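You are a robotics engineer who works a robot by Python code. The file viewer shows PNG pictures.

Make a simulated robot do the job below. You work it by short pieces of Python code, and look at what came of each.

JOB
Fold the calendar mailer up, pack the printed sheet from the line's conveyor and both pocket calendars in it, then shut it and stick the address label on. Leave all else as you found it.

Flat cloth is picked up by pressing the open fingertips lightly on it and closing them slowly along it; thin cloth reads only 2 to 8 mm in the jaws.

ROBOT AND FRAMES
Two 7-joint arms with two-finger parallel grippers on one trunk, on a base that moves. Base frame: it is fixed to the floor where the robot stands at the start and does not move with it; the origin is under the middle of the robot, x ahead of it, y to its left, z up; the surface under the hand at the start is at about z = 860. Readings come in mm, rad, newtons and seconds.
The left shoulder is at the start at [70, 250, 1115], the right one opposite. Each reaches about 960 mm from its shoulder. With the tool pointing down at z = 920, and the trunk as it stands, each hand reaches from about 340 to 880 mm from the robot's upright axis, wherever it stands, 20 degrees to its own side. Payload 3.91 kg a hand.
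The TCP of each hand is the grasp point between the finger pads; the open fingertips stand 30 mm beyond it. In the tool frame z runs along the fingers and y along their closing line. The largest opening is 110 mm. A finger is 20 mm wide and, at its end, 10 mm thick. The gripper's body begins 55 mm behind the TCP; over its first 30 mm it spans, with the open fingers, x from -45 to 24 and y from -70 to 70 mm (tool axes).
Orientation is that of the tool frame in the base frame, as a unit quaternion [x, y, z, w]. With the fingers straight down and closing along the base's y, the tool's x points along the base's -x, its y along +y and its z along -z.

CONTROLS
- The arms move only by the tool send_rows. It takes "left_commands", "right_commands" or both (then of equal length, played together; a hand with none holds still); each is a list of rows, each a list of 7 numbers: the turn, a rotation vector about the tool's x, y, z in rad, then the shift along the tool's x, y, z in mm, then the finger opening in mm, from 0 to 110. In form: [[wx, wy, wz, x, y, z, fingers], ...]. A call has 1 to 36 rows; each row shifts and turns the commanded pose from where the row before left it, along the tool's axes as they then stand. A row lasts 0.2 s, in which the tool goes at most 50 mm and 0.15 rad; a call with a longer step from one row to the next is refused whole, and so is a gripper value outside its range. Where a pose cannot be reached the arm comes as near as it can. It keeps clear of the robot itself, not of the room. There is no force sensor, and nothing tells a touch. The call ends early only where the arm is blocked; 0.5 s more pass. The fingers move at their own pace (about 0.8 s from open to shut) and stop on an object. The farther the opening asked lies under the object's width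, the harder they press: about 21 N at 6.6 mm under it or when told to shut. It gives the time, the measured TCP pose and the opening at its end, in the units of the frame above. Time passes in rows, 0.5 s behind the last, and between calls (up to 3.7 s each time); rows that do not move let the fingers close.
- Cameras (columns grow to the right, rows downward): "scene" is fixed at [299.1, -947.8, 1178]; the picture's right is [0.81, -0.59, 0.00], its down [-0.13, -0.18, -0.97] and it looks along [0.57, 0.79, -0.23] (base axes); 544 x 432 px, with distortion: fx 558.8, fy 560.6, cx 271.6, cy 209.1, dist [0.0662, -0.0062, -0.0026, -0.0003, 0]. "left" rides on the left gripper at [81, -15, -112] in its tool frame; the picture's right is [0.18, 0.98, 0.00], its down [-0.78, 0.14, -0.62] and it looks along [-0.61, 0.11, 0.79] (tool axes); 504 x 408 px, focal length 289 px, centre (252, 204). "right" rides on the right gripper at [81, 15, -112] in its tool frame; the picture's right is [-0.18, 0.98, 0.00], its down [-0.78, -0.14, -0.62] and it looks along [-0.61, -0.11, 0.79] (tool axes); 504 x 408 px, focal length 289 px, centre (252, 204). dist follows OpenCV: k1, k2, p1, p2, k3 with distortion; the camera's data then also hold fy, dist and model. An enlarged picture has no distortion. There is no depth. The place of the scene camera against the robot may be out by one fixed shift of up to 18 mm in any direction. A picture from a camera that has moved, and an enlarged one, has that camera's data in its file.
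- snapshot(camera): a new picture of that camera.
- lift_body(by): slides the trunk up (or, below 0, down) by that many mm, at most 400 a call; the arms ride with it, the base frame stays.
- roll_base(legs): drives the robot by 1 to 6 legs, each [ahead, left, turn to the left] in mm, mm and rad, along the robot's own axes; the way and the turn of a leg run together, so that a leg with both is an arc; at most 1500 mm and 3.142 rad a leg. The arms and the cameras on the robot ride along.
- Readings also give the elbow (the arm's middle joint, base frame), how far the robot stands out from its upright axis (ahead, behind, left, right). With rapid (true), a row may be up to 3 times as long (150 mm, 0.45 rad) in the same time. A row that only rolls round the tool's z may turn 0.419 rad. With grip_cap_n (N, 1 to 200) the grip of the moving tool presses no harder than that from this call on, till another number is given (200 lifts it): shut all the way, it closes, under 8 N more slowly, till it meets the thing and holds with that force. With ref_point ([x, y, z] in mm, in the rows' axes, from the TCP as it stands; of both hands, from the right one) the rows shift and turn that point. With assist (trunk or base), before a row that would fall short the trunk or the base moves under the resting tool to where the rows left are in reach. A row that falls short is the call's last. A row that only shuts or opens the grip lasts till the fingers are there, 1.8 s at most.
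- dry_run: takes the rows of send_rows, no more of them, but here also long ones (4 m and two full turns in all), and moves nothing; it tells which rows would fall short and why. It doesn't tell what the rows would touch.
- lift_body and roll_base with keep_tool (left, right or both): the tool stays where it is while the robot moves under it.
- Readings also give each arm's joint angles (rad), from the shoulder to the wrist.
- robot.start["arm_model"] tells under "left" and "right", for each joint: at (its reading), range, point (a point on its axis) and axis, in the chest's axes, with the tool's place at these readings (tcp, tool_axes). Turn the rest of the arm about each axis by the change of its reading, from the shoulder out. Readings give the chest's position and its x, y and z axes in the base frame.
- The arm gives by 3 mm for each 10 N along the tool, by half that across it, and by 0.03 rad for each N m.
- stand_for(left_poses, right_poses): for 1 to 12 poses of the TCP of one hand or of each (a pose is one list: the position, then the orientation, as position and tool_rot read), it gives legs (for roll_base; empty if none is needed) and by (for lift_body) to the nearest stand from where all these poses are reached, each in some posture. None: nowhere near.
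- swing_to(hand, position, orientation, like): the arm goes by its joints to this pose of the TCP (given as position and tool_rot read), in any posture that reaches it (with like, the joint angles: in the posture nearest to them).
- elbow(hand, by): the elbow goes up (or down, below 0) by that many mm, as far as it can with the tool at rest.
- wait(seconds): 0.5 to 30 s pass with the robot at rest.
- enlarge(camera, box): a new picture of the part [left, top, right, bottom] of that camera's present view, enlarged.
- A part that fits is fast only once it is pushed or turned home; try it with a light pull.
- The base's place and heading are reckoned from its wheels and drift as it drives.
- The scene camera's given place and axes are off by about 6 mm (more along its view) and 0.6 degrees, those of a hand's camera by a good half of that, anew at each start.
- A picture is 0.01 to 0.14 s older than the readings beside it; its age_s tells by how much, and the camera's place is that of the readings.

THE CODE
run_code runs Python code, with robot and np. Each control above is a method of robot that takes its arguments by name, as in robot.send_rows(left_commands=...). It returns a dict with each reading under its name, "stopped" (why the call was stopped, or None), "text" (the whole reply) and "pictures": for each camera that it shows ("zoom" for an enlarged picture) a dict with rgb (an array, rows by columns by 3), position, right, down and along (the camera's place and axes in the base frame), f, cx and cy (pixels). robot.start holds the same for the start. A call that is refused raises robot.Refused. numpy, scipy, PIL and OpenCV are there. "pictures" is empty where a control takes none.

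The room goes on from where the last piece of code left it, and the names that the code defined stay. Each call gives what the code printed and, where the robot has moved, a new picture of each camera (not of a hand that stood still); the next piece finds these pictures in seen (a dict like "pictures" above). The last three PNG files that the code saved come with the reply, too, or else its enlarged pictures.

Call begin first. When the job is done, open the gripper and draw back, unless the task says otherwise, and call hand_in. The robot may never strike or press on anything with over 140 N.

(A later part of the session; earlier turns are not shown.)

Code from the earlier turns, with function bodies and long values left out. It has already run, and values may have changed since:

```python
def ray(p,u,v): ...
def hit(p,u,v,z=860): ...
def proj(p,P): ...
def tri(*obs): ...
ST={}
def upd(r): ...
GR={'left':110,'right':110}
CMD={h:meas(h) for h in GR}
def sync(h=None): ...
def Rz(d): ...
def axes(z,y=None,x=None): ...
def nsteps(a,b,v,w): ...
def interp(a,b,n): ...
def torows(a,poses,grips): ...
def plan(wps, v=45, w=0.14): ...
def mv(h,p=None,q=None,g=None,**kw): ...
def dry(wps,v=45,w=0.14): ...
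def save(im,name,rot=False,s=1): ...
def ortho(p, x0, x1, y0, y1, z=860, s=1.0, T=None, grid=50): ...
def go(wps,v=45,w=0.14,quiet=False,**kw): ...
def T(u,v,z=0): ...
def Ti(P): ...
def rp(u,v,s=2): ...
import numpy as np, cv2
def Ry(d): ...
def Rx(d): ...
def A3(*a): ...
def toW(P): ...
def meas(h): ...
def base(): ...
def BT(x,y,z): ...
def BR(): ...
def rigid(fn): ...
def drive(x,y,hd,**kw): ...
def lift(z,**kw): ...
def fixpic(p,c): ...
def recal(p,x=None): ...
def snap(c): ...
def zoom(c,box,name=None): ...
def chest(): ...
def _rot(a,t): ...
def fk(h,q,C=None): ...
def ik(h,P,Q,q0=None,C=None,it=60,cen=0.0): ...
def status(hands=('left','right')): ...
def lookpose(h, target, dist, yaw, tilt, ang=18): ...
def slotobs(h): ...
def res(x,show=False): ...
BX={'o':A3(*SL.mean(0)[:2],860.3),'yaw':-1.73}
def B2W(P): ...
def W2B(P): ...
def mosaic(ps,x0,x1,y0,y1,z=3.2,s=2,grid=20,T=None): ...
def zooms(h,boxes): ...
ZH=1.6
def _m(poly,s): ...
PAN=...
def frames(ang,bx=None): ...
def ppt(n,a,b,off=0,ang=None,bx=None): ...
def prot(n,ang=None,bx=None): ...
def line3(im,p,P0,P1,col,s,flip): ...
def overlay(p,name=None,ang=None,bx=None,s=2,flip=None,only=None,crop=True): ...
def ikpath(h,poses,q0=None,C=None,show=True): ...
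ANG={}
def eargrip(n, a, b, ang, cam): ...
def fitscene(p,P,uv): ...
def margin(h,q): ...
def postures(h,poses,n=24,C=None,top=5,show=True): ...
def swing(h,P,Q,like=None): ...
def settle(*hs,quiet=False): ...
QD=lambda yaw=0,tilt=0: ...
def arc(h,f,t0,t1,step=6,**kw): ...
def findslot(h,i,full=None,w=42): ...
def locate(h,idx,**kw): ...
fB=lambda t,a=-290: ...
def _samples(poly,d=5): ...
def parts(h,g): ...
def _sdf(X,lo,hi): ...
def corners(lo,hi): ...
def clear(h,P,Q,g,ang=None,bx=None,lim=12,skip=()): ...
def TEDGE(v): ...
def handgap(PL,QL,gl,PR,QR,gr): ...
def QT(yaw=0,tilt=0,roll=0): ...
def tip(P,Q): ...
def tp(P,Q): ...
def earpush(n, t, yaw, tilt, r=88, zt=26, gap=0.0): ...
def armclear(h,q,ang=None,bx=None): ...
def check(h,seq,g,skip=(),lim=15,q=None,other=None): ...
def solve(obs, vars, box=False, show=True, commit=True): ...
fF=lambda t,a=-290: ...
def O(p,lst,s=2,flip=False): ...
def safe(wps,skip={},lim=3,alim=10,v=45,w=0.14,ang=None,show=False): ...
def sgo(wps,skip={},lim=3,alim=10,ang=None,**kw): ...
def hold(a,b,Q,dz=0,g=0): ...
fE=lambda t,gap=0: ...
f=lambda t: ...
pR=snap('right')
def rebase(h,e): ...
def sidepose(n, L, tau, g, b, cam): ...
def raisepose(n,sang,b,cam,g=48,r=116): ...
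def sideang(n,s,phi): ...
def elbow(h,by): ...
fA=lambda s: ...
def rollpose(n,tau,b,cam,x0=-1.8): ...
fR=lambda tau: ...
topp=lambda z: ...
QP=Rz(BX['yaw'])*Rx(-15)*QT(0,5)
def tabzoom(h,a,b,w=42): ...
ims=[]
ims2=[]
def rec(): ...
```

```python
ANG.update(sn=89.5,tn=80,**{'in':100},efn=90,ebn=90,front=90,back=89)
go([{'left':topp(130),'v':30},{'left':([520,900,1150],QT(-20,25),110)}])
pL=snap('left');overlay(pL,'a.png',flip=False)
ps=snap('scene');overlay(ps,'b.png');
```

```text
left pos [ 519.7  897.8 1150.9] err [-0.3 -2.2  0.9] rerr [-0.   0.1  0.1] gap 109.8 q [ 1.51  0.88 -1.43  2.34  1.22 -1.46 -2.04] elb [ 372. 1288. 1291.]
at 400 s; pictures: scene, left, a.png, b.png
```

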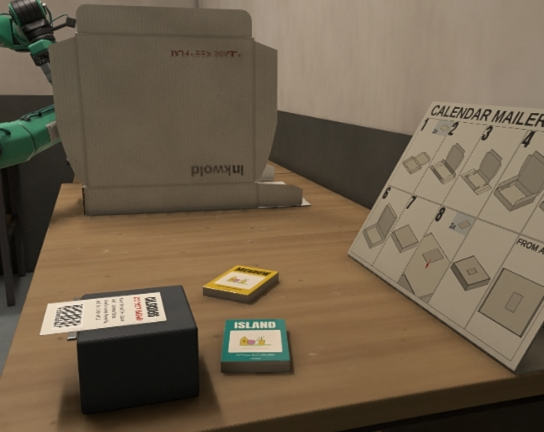

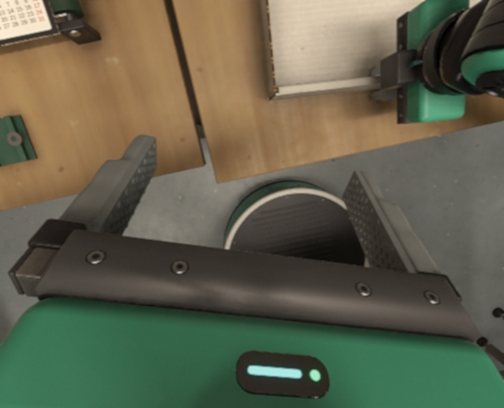

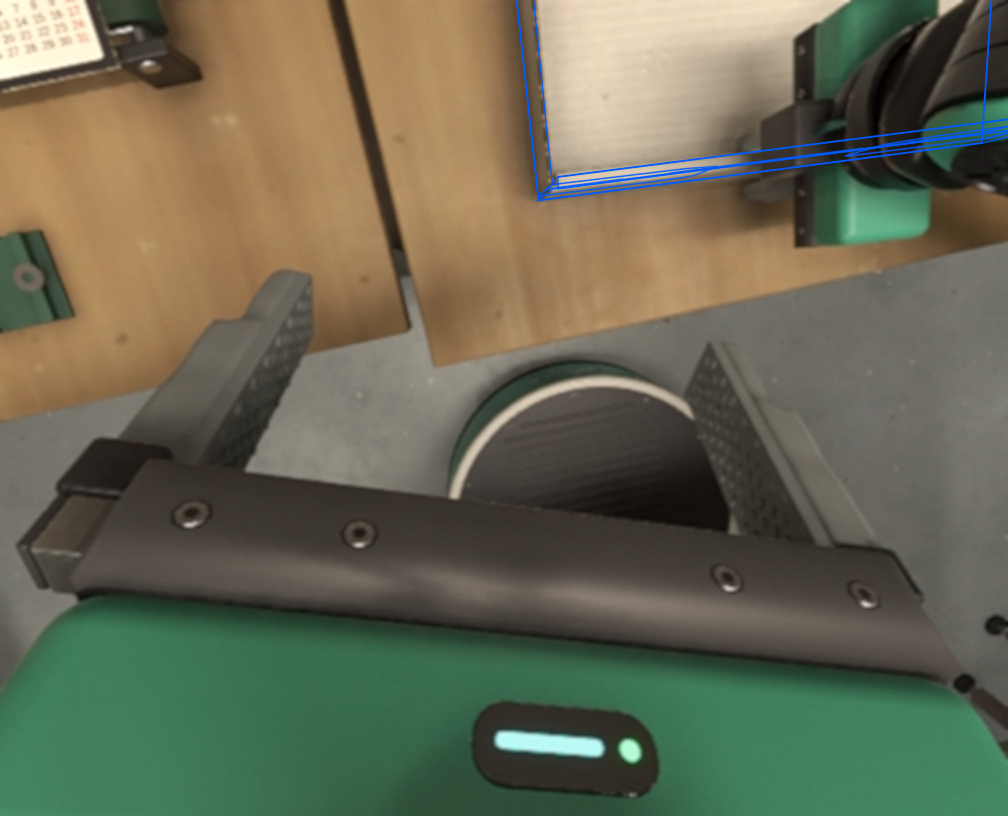

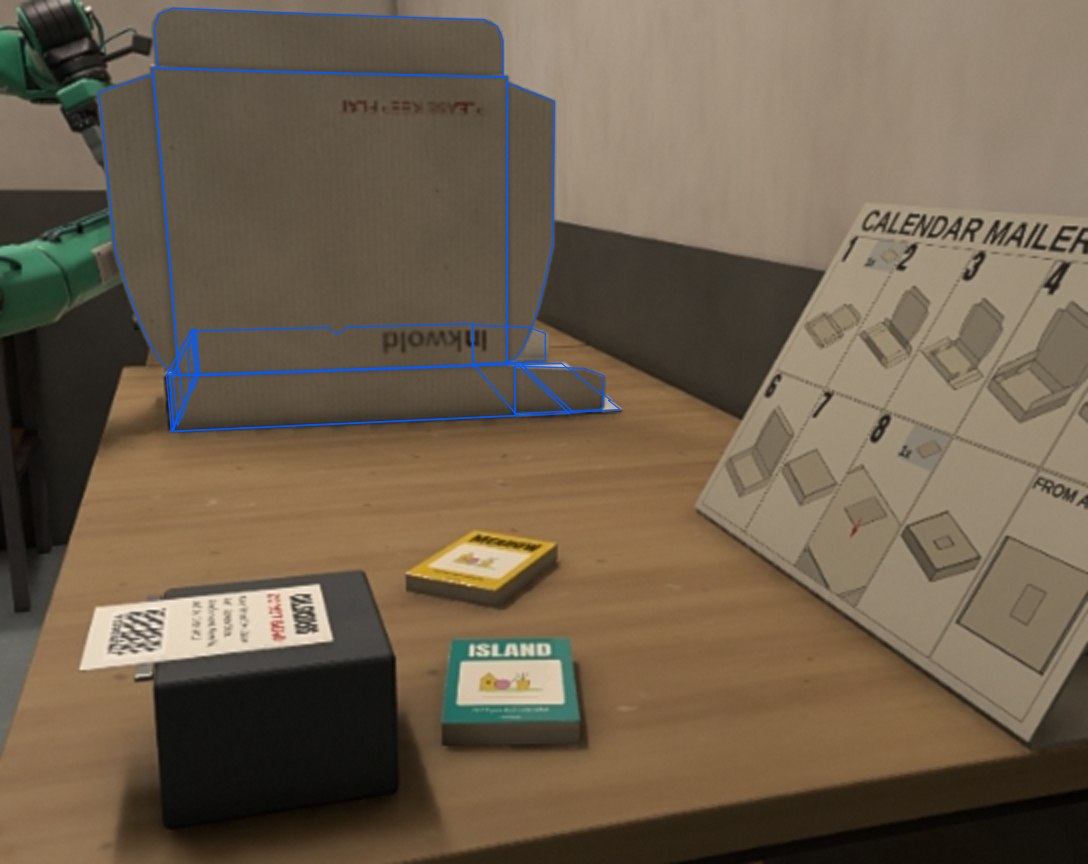

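```python
def boxpts(bx=None,ang=None):
    F=frames(ANG if ang is None else ang,bx);return np.vstack([np.array([F[n][0]@A3(a,b,ZH)+F[n][1] for a,b in PAN[n][3]]) for n in PAN])
def dragplan(h,keys,g,step=3):
    P0,Q0=CMD[h];rel=(W2B(P0),Rz(-BX['yaw'])*Q0);cur=A3(*BX['o'][:2],BX['yaw']);out=[]
    for k in keys:
        k=np.array(k,float);n=int(np.ceil(max(abs(k[2]-cur[2])/step,np.linalg.norm(k[:2]-cur[:2])/14,1)))
        for x in np.linspace(cur,k,n+1)[1:]:
            bx={'o':A3(x[0],x[1],BX['o'][2]),'yaw':x[2]};out.append((Rz(x[2]).apply(rel[0])+bx['o'],Rz(x[2])*rel[1],g,bx))
        cur=k
    return out
def dragcheck(h,pl):
    q=None;o='left' if h=='right' else 'right';lo=np.full(3,1e9);hi=-lo
    for i,(P,Q,g,bx) in enumerate(pl):
        q,e,a=ik(h,P,Q,q,cen=0.03);X=boxpts(bx);lo=np.minimum(lo,X.min(0));hi=np.maximum(hi,X.max(0))
        if i%5==0 or i==len(pl)-1 or e>2: print(i,P.round(0),q.round(2),round(e),armclear(h,q,None,bx),'other',clear(o,*CMD[o],GR[o],None,bx,lim=40),armclear(o,np.array(ST[o+'_joint angles']),None,bx))
    print('swept',lo.round(0),hi.round(0))
def drag(h,pl):
    go([{h:p[:3]} for p in pl]);BX.update(pl[-1][3])
P,Q=CMD['right']
go([{'right':(P+[0,0,10],Q,20),'v':5},{'right':(None,None,0)}])
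pl=dragplan('right',[(760,570,15),(745,520,50),(740,520,88)],0)
dragcheck('right',pl)
```

```text
right pos [584.  684.7 908.3] err [ 0.5 -1.3 -1.2] rerr [-0.2  0.3 -0.3] gap 9.3 q [ 0.73  0.31 -0.99  1.66  0.78 -1.82 -0.5 ] elb [ 377.  385. 1023.]
0 [580. 663. 909.] [ 0.75  0.37 -1.01  1.69  0.83 -1.78 -0.55] 0 (9, 'ln') other {} (390, 'sn')
5 [571. 551. 909.] [ 0.81  0.68 -1.11  1.81  1.   -1.63 -0.81] 0 (56, 'ln') other {} (421, 'sn')
10 [577. 474. 909.] [ 0.87  0.86 -1.19  1.8   1.11 -1.5  -1.16] 0 (104, 'ln') other {} (461, 'front')
15 [597. 411. 909.] [ 0.93  0.95 -1.25  1.72  1.19 -1.42 -1.55] 0 (127, 'in') other {} (477, 'front')
20 [627. 364. 909.] [ 0.99  0.96 -1.29  1.58  1.25 -1.38 -1.94] 0 (127, 'in') other {} (464, 'front')
25 [669. 340. 909.] [ 1.06  0.91 -1.33  1.4   1.3  -1.36 -2.31] 0 (127, 'in') other {} (436, 'eff')
30 [715. 327. 909.] [ 1.13  0.82 -1.37  1.19  1.34 -1.35 -2.68] 0 (127, 'in') other {} (408, 'eff')
31 [724. 326. 909.] [ 1.15  0.8  -1.38  1.15  1.35 -1.34 -2.75] 0 (127, 'in') other {} (404, 'eff')
swept [489. 222. 862.] [1122.  886. 1308.]
at 401 s; pictures: scene, right
```

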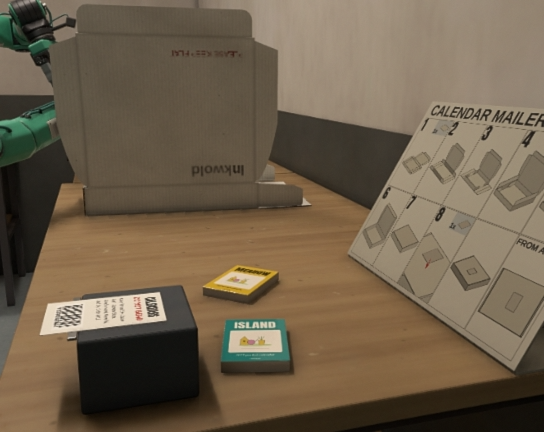

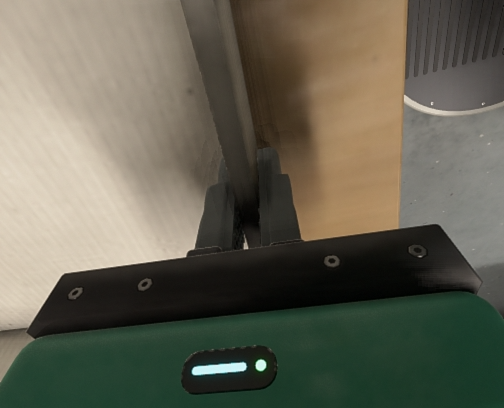

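```python
go([{'right':(CMD['right'][0]+[0,0,1],None)}],quiet=True)
pl=dragplan('right',[(760,570,15),(745,520,50),(740,520,88)],0,step=2.2)
drag('right',pl)
overlay(snap('scene'),'a.png');
```

```text
right pos [723.1 325.7 908.6] err [-0.9 -0.4 -1.9] rerr [-0.1  0.3 -0.4] gap 9.2 q [ 0.95  0.76 -1.01  1.18  1.13 -1.5  -2.78] elb [ 364.  230. 1136.]
at 412 s; pictures: scene, right, a.png
```

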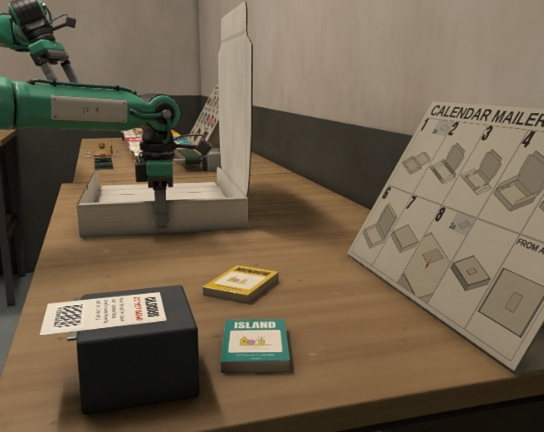

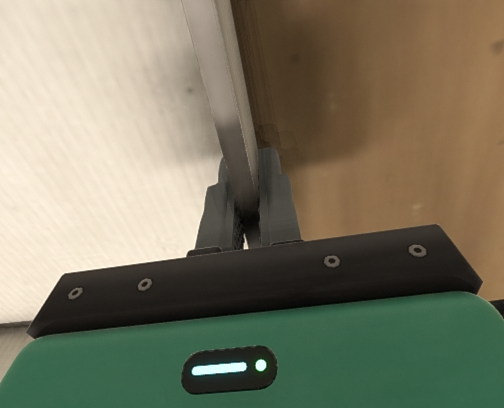

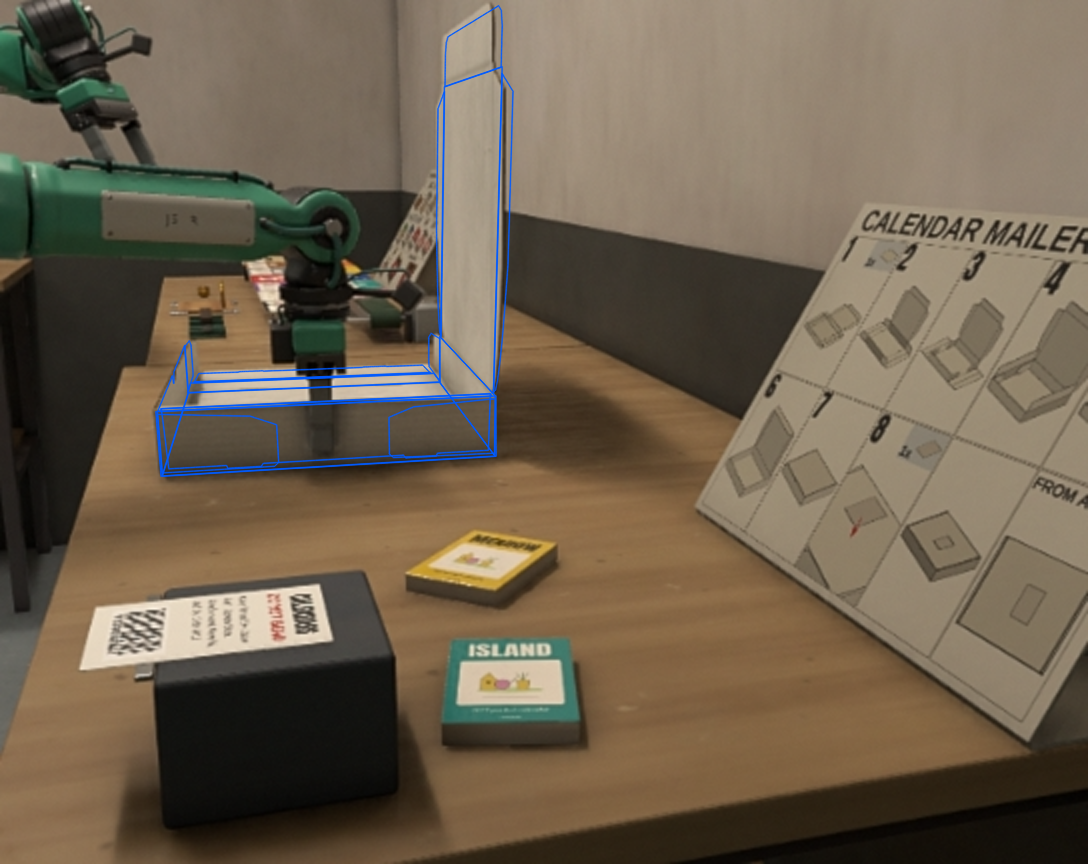

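```python
P,Q=CMD['right']
QG=Rz(BX['yaw'])*axes([0,0,-1],x=[-1,0,0])
sgo([{'right':(None,None,40)},{'right':(P+[0,0,90],Q),'v':25},{'right':tp(B2W([30,165,115]),QG),'w':0.14},{'right':tp(B2W([30,165,78]),QG),'v':20}],skip={'right':['sn','tn','in']})
overlay(snap('right'),'a.png',flip=False);
```

```text
right pos [576.  555.8 968.1] err [-0.1  0.1 -0.2] rerr [-0.1  0.4 -0.2] gap 40.1 q [ 0.9   0.69 -1.08  1.87  1.09 -1.74 -0.51] elb [ 367.  250. 1108.]
at 416 s; pictures: scene, right, a.png
```

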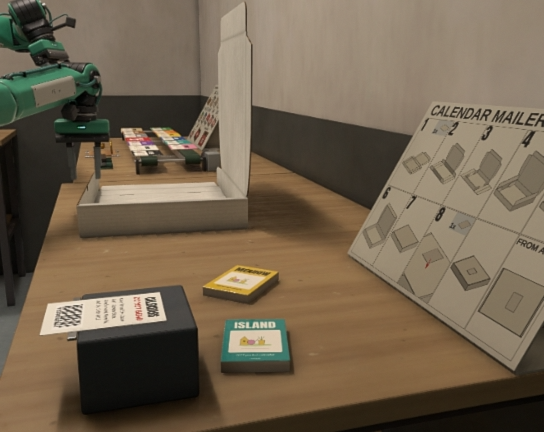

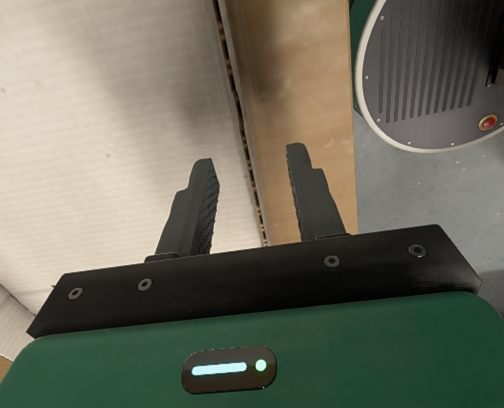

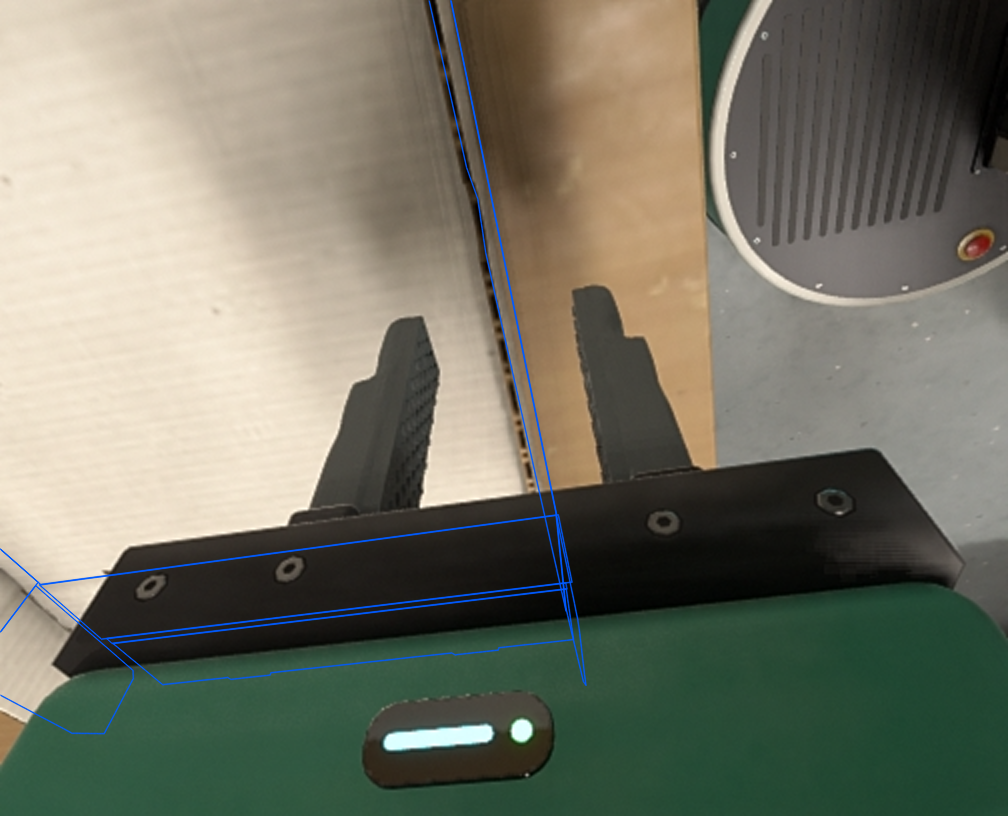

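```python
go([{'right':tp(B2W([30,163.5,22]),QG),'v':15},{'right':(None,None,0)}])
pl=dragplan('right',[(775,520,130),(775,520,180)],0,step=2.2)
dragcheck('right',pl)
drag('right',pl)
overlay(snap('scene'),'a.png');
```

```text
right pos [576.4 555.1 911.5] err [-1.2 -0.6 -0.8] rerr [-0.3  0.5 -0.3] gap 2.9 q [ 0.83  0.67 -1.12  1.8   1.02 -1.64 -0.55] elb [ 355.  257. 1088.]
0 [578. 550. 912.] [ 0.85  0.69 -1.14  1.79  1.03 -1.61 -0.59] 0 (132, 'front') other {} (404, 'eff')
5 [584. 519. 912.] [ 0.93  0.77 -1.24  1.78  1.1  -1.53 -0.8 ] 0 (132, 'front') other {} (405, 'eff')
10 [596. 489. 912.] [ 0.99  0.82 -1.31  1.75  1.16 -1.47 -1.04] 0 (132, 'front') other {} (383, 'lf')
15 [613. 460. 912.] [ 1.04  0.85 -1.35  1.69  1.2  -1.42 -1.29] 0 (132, 'front') other {} (339, 'lf')
20 [634. 432. 912.] [ 1.08  0.87 -1.38  1.61  1.25 -1.39 -1.56] 0 (132, 'front') other {} (295, 'lf')
25 [653. 407. 912.] [ 1.11  0.87 -1.41  1.53  1.28 -1.37 -1.83] 0 (132, 'front') other {} (251, 'lf')
30 [676. 386. 912.] [ 1.14  0.85 -1.43  1.42  1.32 -1.35 -2.1 ] 0 (132, 'front') other {} (219, 'lf')
35 [703. 370. 912.] [ 1.17  0.81 -1.44  1.3   1.35 -1.34 -2.38] 0 (132, 'front') other {} (206, 'lf')
40 [733. 359. 912.] [ 1.2   0.75 -1.46  1.15  1.38 -1.33 -2.65] 0 (132, 'front') other {} (214, 'lf')
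42 [745. 356. 912.] [ 1.21  0.72 -1.47  1.09  1.39 -1.33 -2.76] 0 (132, 'front') other {} (224, 'lf')
swept [409. 261. 862.] [1073.  886. 1308.]
right pos [742.9 355.8 911. ] err [-2.1 -0.7 -1.3] rerr [ 0.1  0.4 -0.6] gap 3.0 q [ 1.08  0.71 -1.21  1.11  1.24 -1.44 -2.77] elb [ 392.  242. 1161.]
at 428 s; pictures: scene, right, a.png
```

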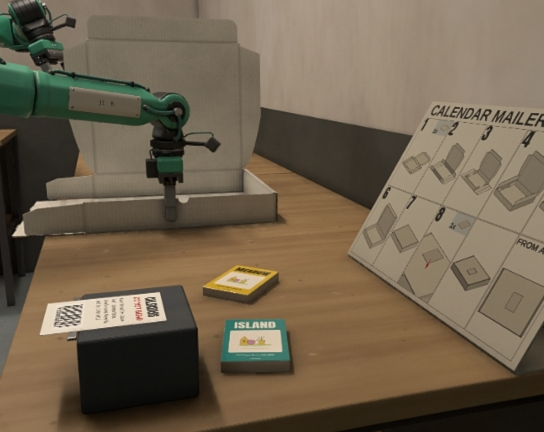

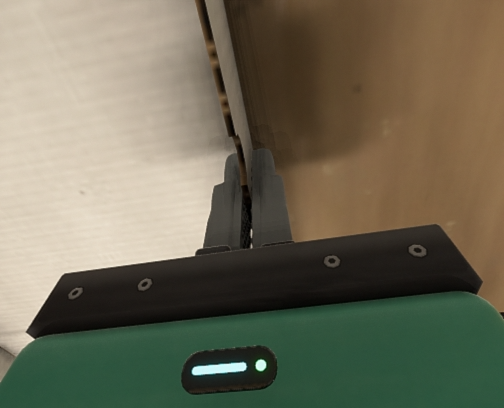

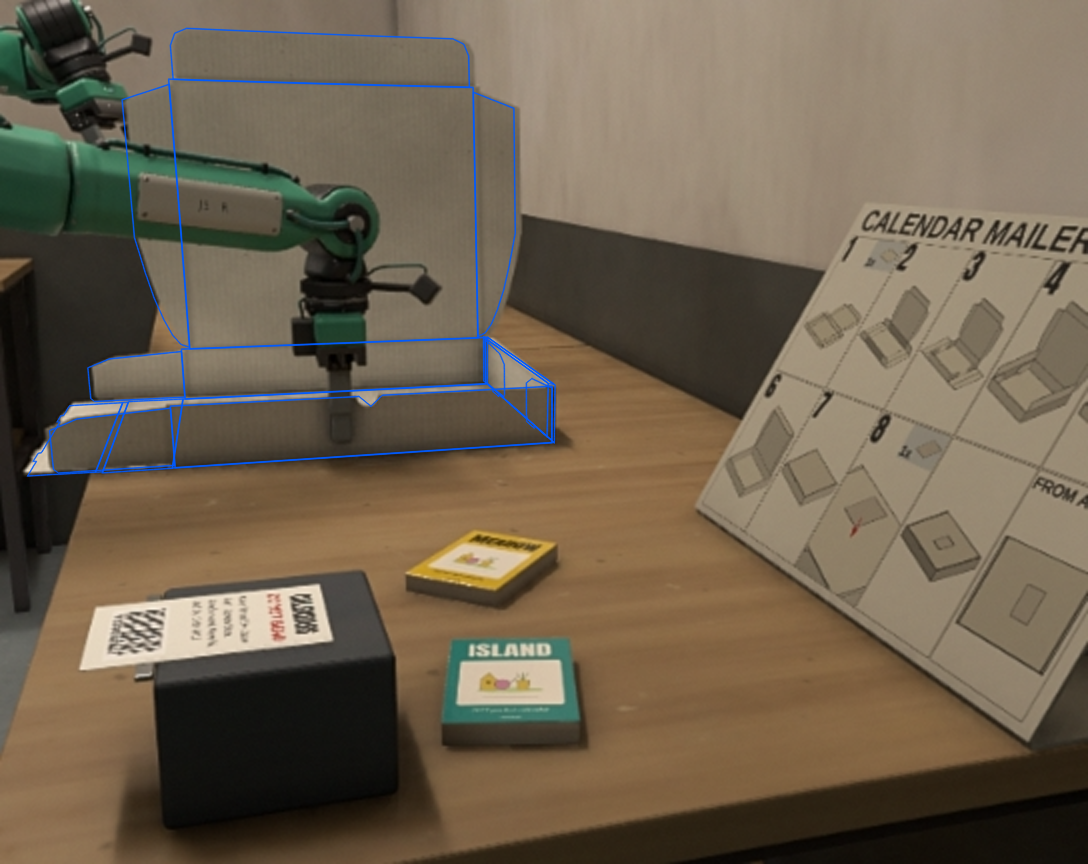

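```python
P,Q=CMD['right']
sgo([{'right':(None,None,36)},{'right':(P+[0,0,90],Q),'v':25},{'right':([480,480,1060],QT(10,35),100),'left':([430,1000,1090],QT(-10,35))}],skip={'right':['front']})
drive(38,450,0)
AW=lambda: BX['yaw']-180
sgo([{'left':tp(B2W([330,-40,135]),QT(AW(),48))+(90,),'right':tp(B2W([250,150,150]),QT(AW()+25,35))+(100,)}])
pR=snap('right');pL=snap('left');overlay(pR,'a.png',flip=False);overlay(pL,'b.png',flip=False);
```

```text
UNSAFE (8, 'left', {}, (277, 'lf'), 14, 1)
UNSAFE (9, 'left', {}, (289, 'lf'), 27, 3)
UNSAFE (10, 'left', {}, (304, 'lf'), 39, 4)
UNSAFE (11, 'left', {}, (322, 'lf'), 50, 5)
UNSAFE (11, 'right', {}, (238, 'lf'), 5, 0)
Traceback (most recent call last):
  File "code80", line 2, in <module>
    sgo([{'right':(None,None,36)},{'right':(P+[0,0,90],Q),'v':25},{'right':([480,480,1060],QT(10,35),100),'left':([430,1000,1090],QT(-10,35))}],skip={'right':['front']})
    ~~~^^^^^^^^^^^^^^^^^^^^^^^^^^^^^^^^^^^^^^^^^^^^^^^^^^^^^^^^^^^^^^^^^^^^^^^^^^^^^^^^^^^^^^^^^^^^^^^^^^^^^^^^^^^^^^^^^^^^^^^^^^^^^^^^^^^^^^^^^^^^^^^^^^^^^^^^^^^^^^^^^^
  File "code50", line 16, in sgo
    if not safe(wps,skip,lim,alim,kw.get('v',45),kw.get('w',0.14),ang): raise RuntimeError('unsafe')
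                                                                        ^^^^^^^^^^^^^^^^^^^^^^^^^^^^
RuntimeError: unsafe
at 428 s; pictures: none, as the robot has not moved
```

```python
P,Q=CMD['right']
sgo([{'right':(None,None,36)},{'right':(P+[0,0,90],Q),'v':25}],skip={'right':['front']})
lift(1380)
sgo([{'right':([500,470,1080],QT(10,30),100),'left':([470,980,1080],QT(-10,30))}])
drive(-40,739,0.5);drive(-40,450,0);drive(38,450,0)
AW=lambda: BX['yaw']-180
sgo([{'left':tp(B2W([330,-40,135]),QT(AW(),48))+(90,),'right':tp(B2W([250,150,150]),QT(AW()+25,35))+(100,)}])
pR=snap('right');pL=snap('left');overlay(pR,'a.png',flip=False);overlay(pL,'b.png',flip=False);
```

```text
right pos [ 744.5  356.3 1001.4] err [-0.5 -0.2 -0.9] rerr [ 0.2  0.4 -0.1] gap 36.1 q [ 1.19  0.76 -1.2   1.22  1.28 -1.58 -2.73] elb [ 395.  226. 1196.]
base [ 38.  739.    0.3] chest z 1379.2 None []
left pos [ 471.9  979.8 1080.6] err [ 1.9 -0.2  0.6] rerr [ 0.  -0.1 -0.1] gap 109.8 q [ 1.16  1.15 -1.63  2.45  0.62 -1.24 -1.87] elb [ 271. 1347. 1305.]
right pos [ 498.7  471.2 1078.4] err [-1.3  1.2 -1.6] rerr [ 0.  -0.1 -0.1] gap 99.9 q [ 0.82  1.2  -1.22  2.38  0.68 -1.23 -2.07] elb [ 235.  126. 1275.]
base [-38.6 741.4   0.6] chest z 1380.1 None []
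base [-38.  447.6   0. ] chest z 1379.6 None []
base [ 36.4 456.    0.2] chest z 1379.9 None []
left pos [ 424.1  559.9 1012.5] err [ 1.4 -0.1 -2.9] rerr [-0.2 -0.1  0.3] gap 90.3 q [ 0.83  0.63 -1.77  2.37 -0.13 -1.74 -1.43] elb [ 349.  922. 1148.]
right pos [ 510.1  362.4 1032.9] err [ 0.7 -0.3 -2. ] rerr [0.1 0.2 0.1] gap 99.9 q [ 0.82  0.73 -1.36  2.23  0.43 -1.32 -2.12] elb [ 336.  -46. 1170.]
at 441 s; pictures: scene, right, left, a.png, b.png
```

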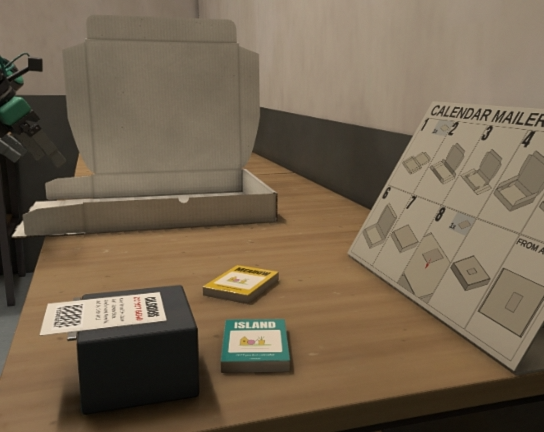

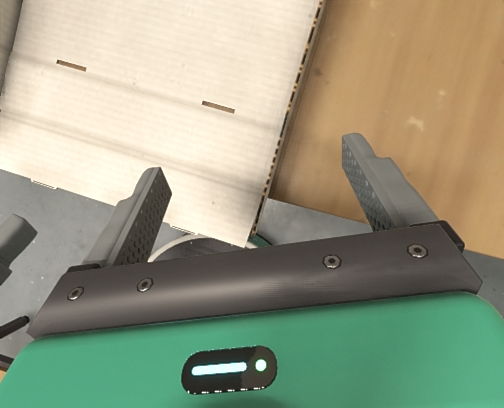

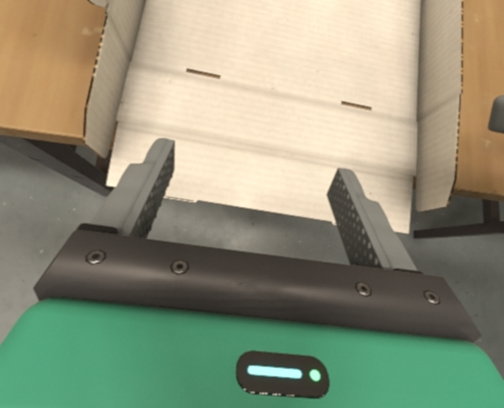

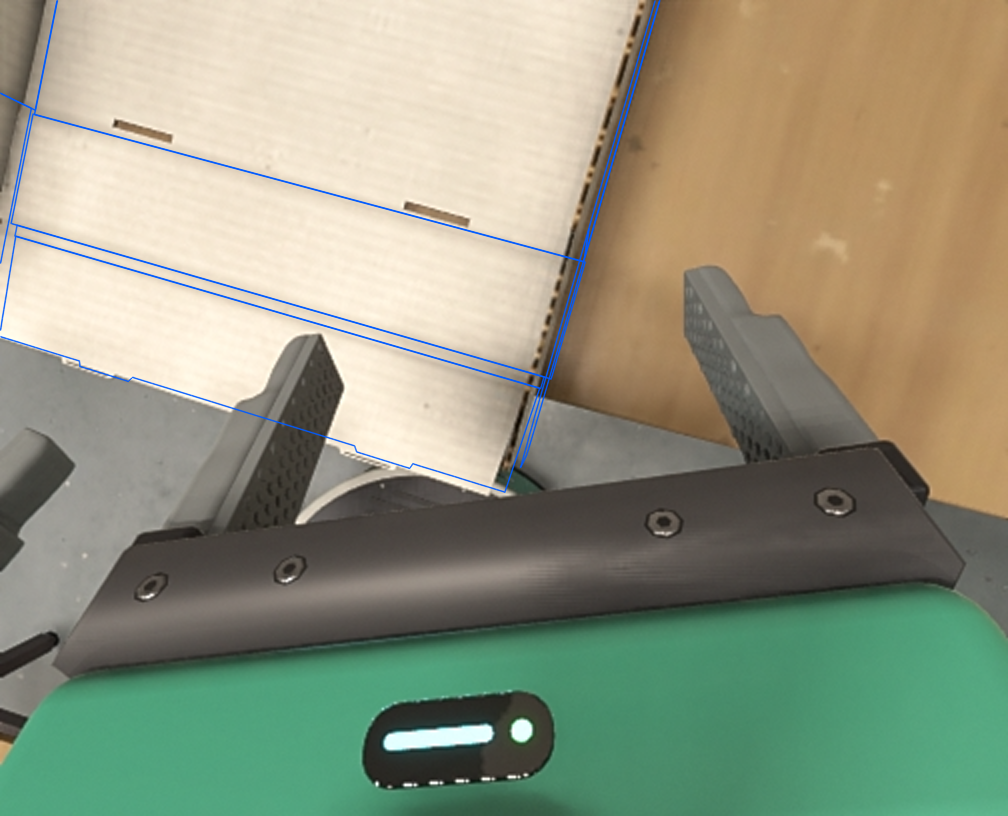

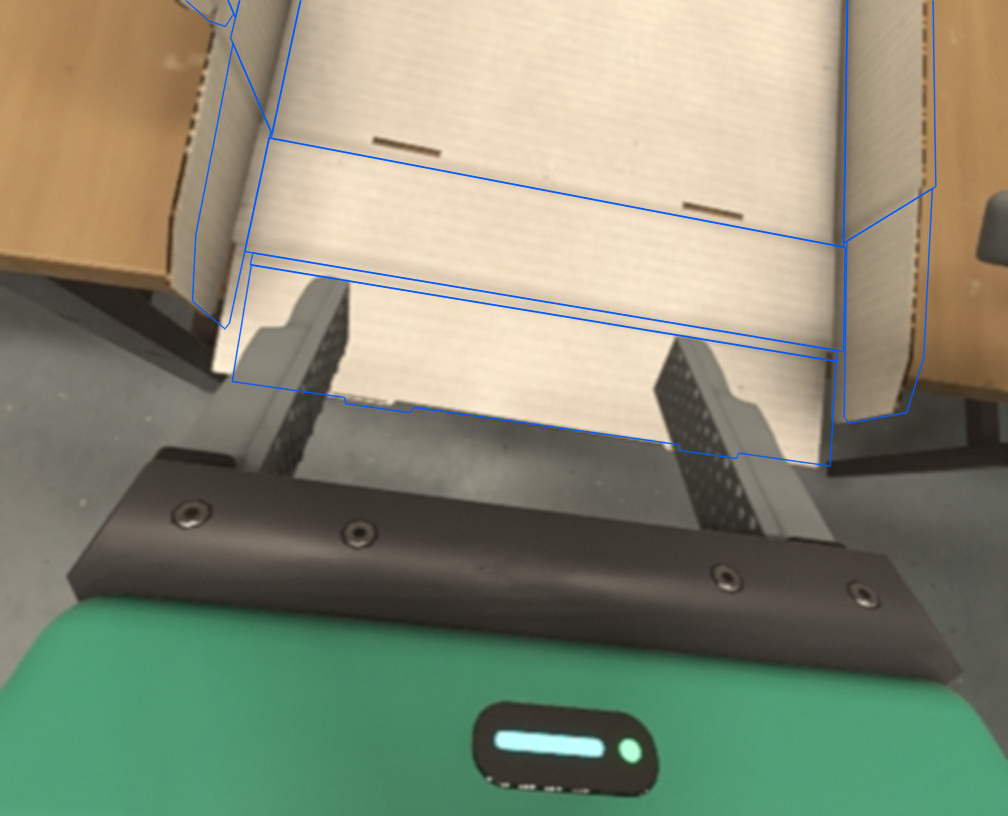

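```python
rebase('left',[1,0,-2]);rebase('right',[0,0,-1.5])
o=O(pR,[('floor',192.9,-88,143,131,1.6),('floor',192.9,88,437,214,1.6),('if',330,159,494,495,1.6),('front',(-196,228),(196,228),638,15),('eff',(196,226),(281,220),545,340)])
o+=O(pL,[('floor',192.9,-88,407,147,1.6),('floor',192.9,88,713,211,1.6),('if',330,159,819,467,1.6),('if',330,-159,213,373,1.6),('ebf',306,-210,171,286),('eff',306,210,895,412),('ebf',196,-226,216,28),('front',(-196,228),(196,228),925,20)])
solve(o,['front','back'],box=True)
QH=QT(AW()+10,15,0);HR=hold(115,105,QH,-5,0)
fE=lambda t,gap=0:earpush('ebf',t,AW()+25*t/134,48,r=92,gap=gap)
check('left',[fE(t) for t in(0,45,90,115,134)],0,skip=[('ti','ebf'),('sh','ebf')],other=HR)
e0=fE(0,12)
sgo([{'right':hold(115,105,QH,100),'left':(e0[0]+[-40,10,70],e0[1],0)},{'right':hold(115,105,QH,10),'left':e0[:2],'v':25},{'right':HR,'v':5}],skip={'right':[('ti','floor'),'table']})
f=lambda t:fE(t)[:2]
go([{'left':fE(0,3)[:2],'v':8}],quiet=True)
arc('left',f,0,134,5)
ANG['ebf']=134;overlay(snap('left'),'a.png',flip=False)
arc('left',f,134,68,7)
ANG['ebf']=90;pL=snap('left');overlay(pL,'b.png',flip=False);
```

```text
{'front': 89.4, 'back': 87.3} [775.9 523.2 860.3] 179.15 res [1.7 1.2 3.2 1.  1.2 1.2 1.  0.3 1.2 1.7 1.1 1.8 0.6]
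[ 288. -184.   27.] {} arm (149, 'ebf') [ 0.79  1.01 -1.83  2.12 -0.3  -1.14 -1.32]  (219.7, 'body:body')
[ 269. -109.   30.] {} arm (153, 'lf') [ 0.75  0.76 -1.73  2.07 -0.18 -1.43 -1.32]  (144.7, 'body:body')
[202. -74.  32.] {} arm (98, 'lf') [ 0.77  0.58 -1.61  1.89 -0.06 -1.51 -1.33]  (59.5, 'body:body')
[162. -81.  32.] {} arm (69, 'lf') [ 0.79  0.54 -1.55  1.78 -0.01 -1.5  -1.34]  (39.6, 'body:body')
[137. -95.  31.] {} arm (49, 'lf') [ 0.8   0.53 -1.51  1.71  0.02 -1.49 -1.35]  (37.9, 'body:body')
left pos [469.2 722.9 904.6] err [ 0.6 -0.6 -2. ] rerr [-0.2  0.   0.2] gap 0.0 q [ 0.82  1.03 -1.87  2.12 -0.31 -1.13 -1.28] elb [ 265. 1034. 1223.]
right pos [653.3 418.2 893.5] err [ 1.6 -0.5  3.6] rerr [-0.2 -0.  -0.2] gap 0.0 q [ 0.88  0.31 -1.35  1.4   0.71 -1.28 -2.2 ] elb [ 408.  100. 1138.]
left pos [620.4 611.2 910.8] err [ 0.4 -0.2 -0.4] rerr [ 0.2  0.1 -0.1] gap 0.0 q [ 0.87  0.53 -1.6   1.72  0.06 -1.5  -1.28] elb [ 376.  888. 1146.]
left pos [516.8 606.4 912.5] err [ 0.  -0.   0.7] rerr [-0.2  0.2  0.2] gap 0.0 q [ 0.8   0.65 -1.73  1.99 -0.1  -1.5  -1.28] elb [ 343.  930. 1148.]
at 454 s; pictures: scene, right, left, a.png, b.png
```

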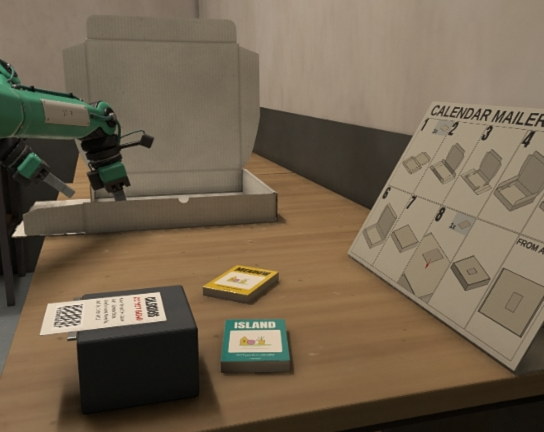

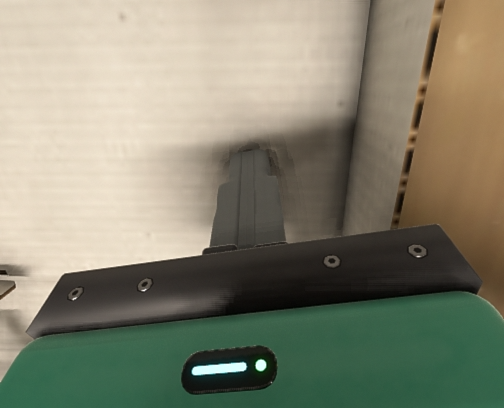

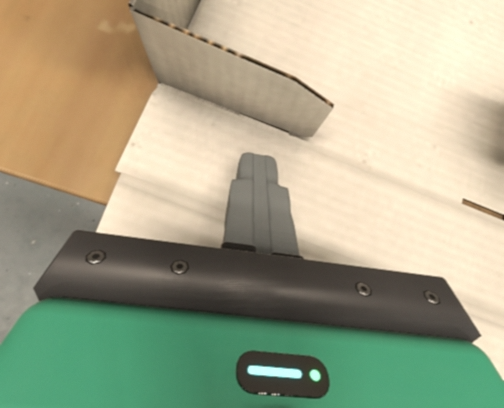

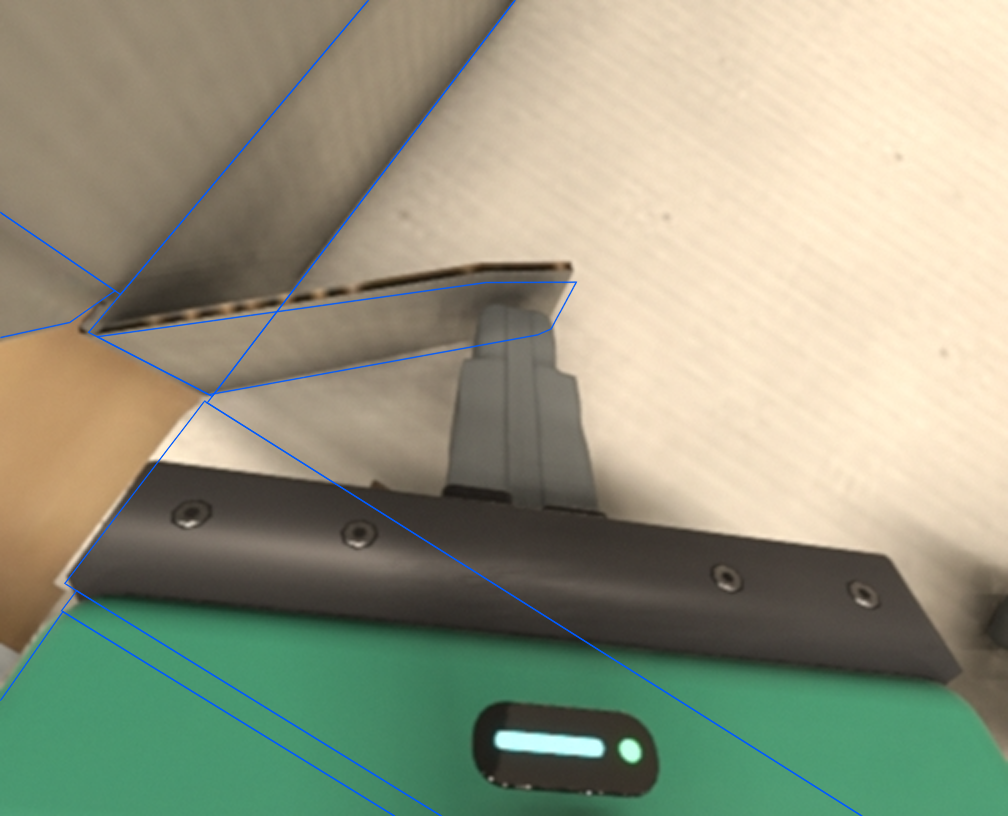

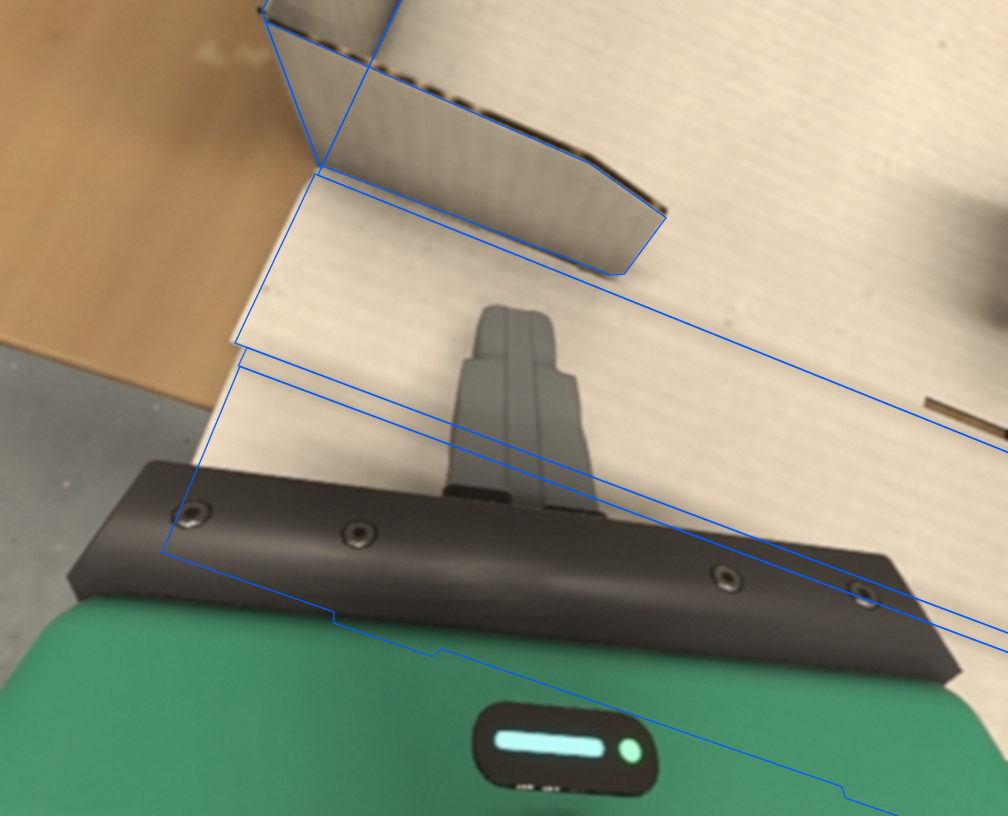

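```python
QH=QT(AW(),36,0)
fE=lambda t,gap=0:earpush('eff',t,AW()+10,36,r=92,gap=gap)
sk={'left':[('ti','floor'),('ti','sf'),'table'],'right':[('ti','eff'),('sh','eff'),('ti','floor'),'table']}
e0=fE(0,12)
sgo([{'right':hold(115,105,CMD['right'][1],100),'v':25,'left':hold(240,-88,QH,25,70)},{'right':(e0[0]+[-40,-10,80],e0[1],0)},{'right':e0[:2],'v':25},{'left':hold(240,-88,QH,-6,70),'v':6}],skip=sk)
for t in(60,90,115,135): print(handgap(*CMD['left'],70,*fE(t)[:2],0))
f=lambda t:fE(t)[:2]
go([{'right':fE(0,3)[:2],'v':8}],quiet=True)
arc('right',f,0,134,5)
ANG['eff']=134;overlay(snap('right'),'a.png',flip=False)
arc('right',f,134,65,7)
ANG['eff']=90;pR=snap('right');overlay(pR,'b.png',flip=False);
```

```text
left pos [521.  615.3 892.4] err [1.4 0.3 5. ] rerr [-0.  -0.5  0.3] gap 70.6 q [ 0.89  0.73 -1.77  1.98  0.13 -1.22 -1.48] elb [ 343.  955. 1183.]
right pos [468.5 330.6 912. ] err [ 0.8 -1.   0.1] rerr [-0.1  0.3 -0.2] gap 0.0 q [ 0.62  0.72 -1.51  2.11  0.05 -1.29 -1.75] elb [ 289.  -45. 1129.]
(45.0, 'body:body')
(32.1, 'body:body')
(41.6, 'body:body')
(68.1, 'body:body')
right pos [617.3 431.4 913.3] err [0.2 0.3 0.3] rerr [-0.   0.3 -0.1] gap 0.0 q [ 0.79  0.39 -1.42  1.66  0.26 -1.22 -1.91] elb [ 378.   66. 1117.]
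right pos [514.5 437.4 913.2] err [ 0.6 -0.8  0.2] rerr [-0.1  0.3 -0.2] gap 0.0 q [ 0.68  0.43 -1.47  1.9   0.11 -1.38 -1.8 ] elb [ 342.   54. 1092.]
at 467 s; pictures: scene, right, left, a.png, b.png
```

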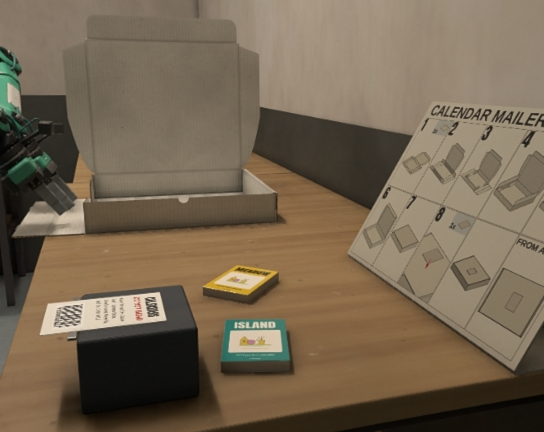

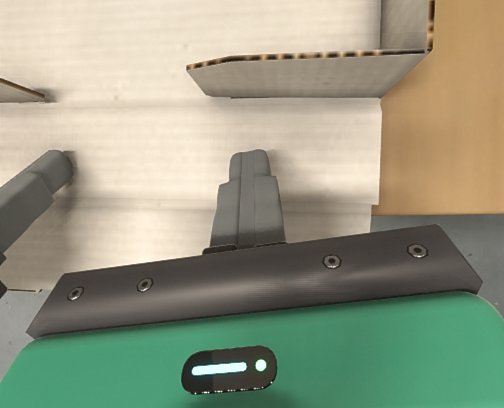

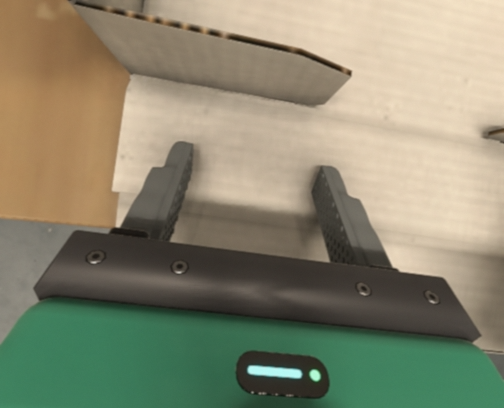

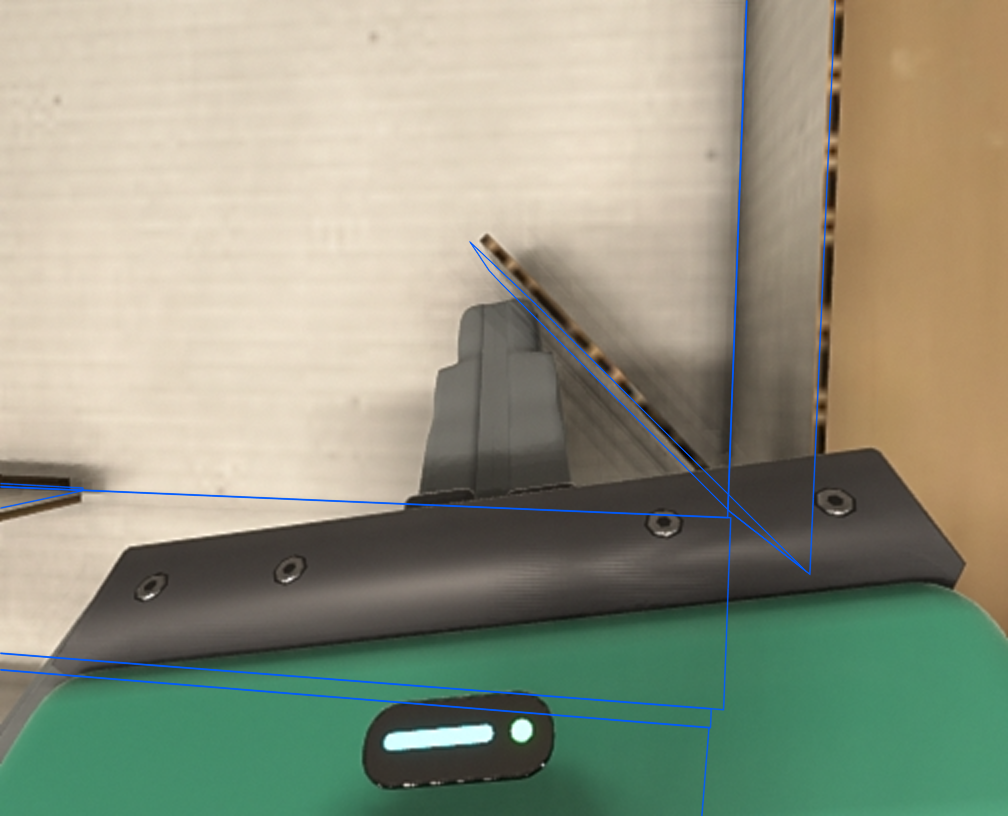

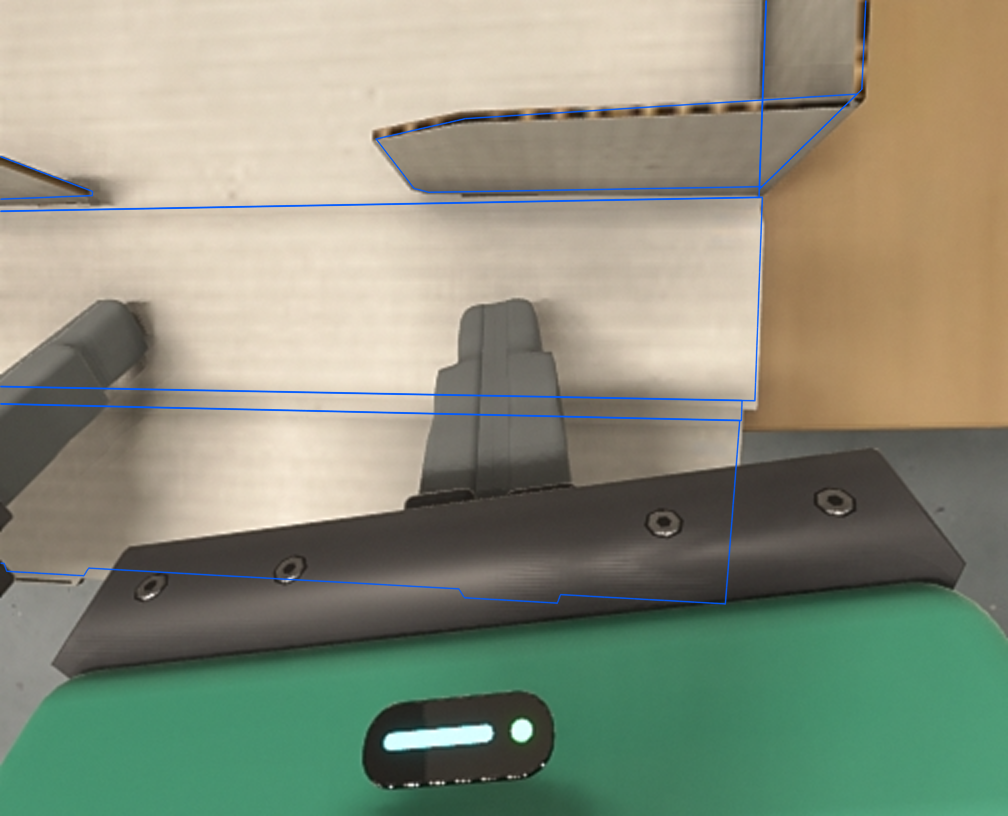

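```python
sgo([{'left':hold(240,-88,QH,30,70),'right':(CMD['right'][0]+[-10,0,90],None),'v':25},{'left':tp(B2W([340,-90,130]),QT(AW(),48))+(90,),'right':tp(B2W([150,90,130]),QT(AW(),75))+(110,)},{'right':tp(B2W([-40,70,95]),QT(AW()+5,75))}],skip={'left':[('ti','sf'),'table']})
pR=snap('right');overlay(pR,'a.png',flip=False)
save(np.vstack([tabzoom('right',-190,88)[100:300],tabzoom('right',-190,-88)[100:300]]),'b.png',s=2)
```

```text
left pos [ 415.4  618.2 1012.1] err [ 0.4 -0.4  1.7] rerr [-0.1  0.2 -0.2] gap 90.6 q [ 0.84  0.83 -1.82  2.44 -0.18 -1.61 -1.42] elb [ 314.  987. 1187.]
right pos [787.8 449.4 962.1] err [ 1.8 -1.  -1. ] rerr [-0.3 -0.1 -0. ] gap 109.9 q [ 0.89  0.21 -1.5   1.2  -0.5  -0.94 -1.39] elb [ 416.  136. 1131.]
at 471 s; pictures: scene, right, left, a.png, b.png
```

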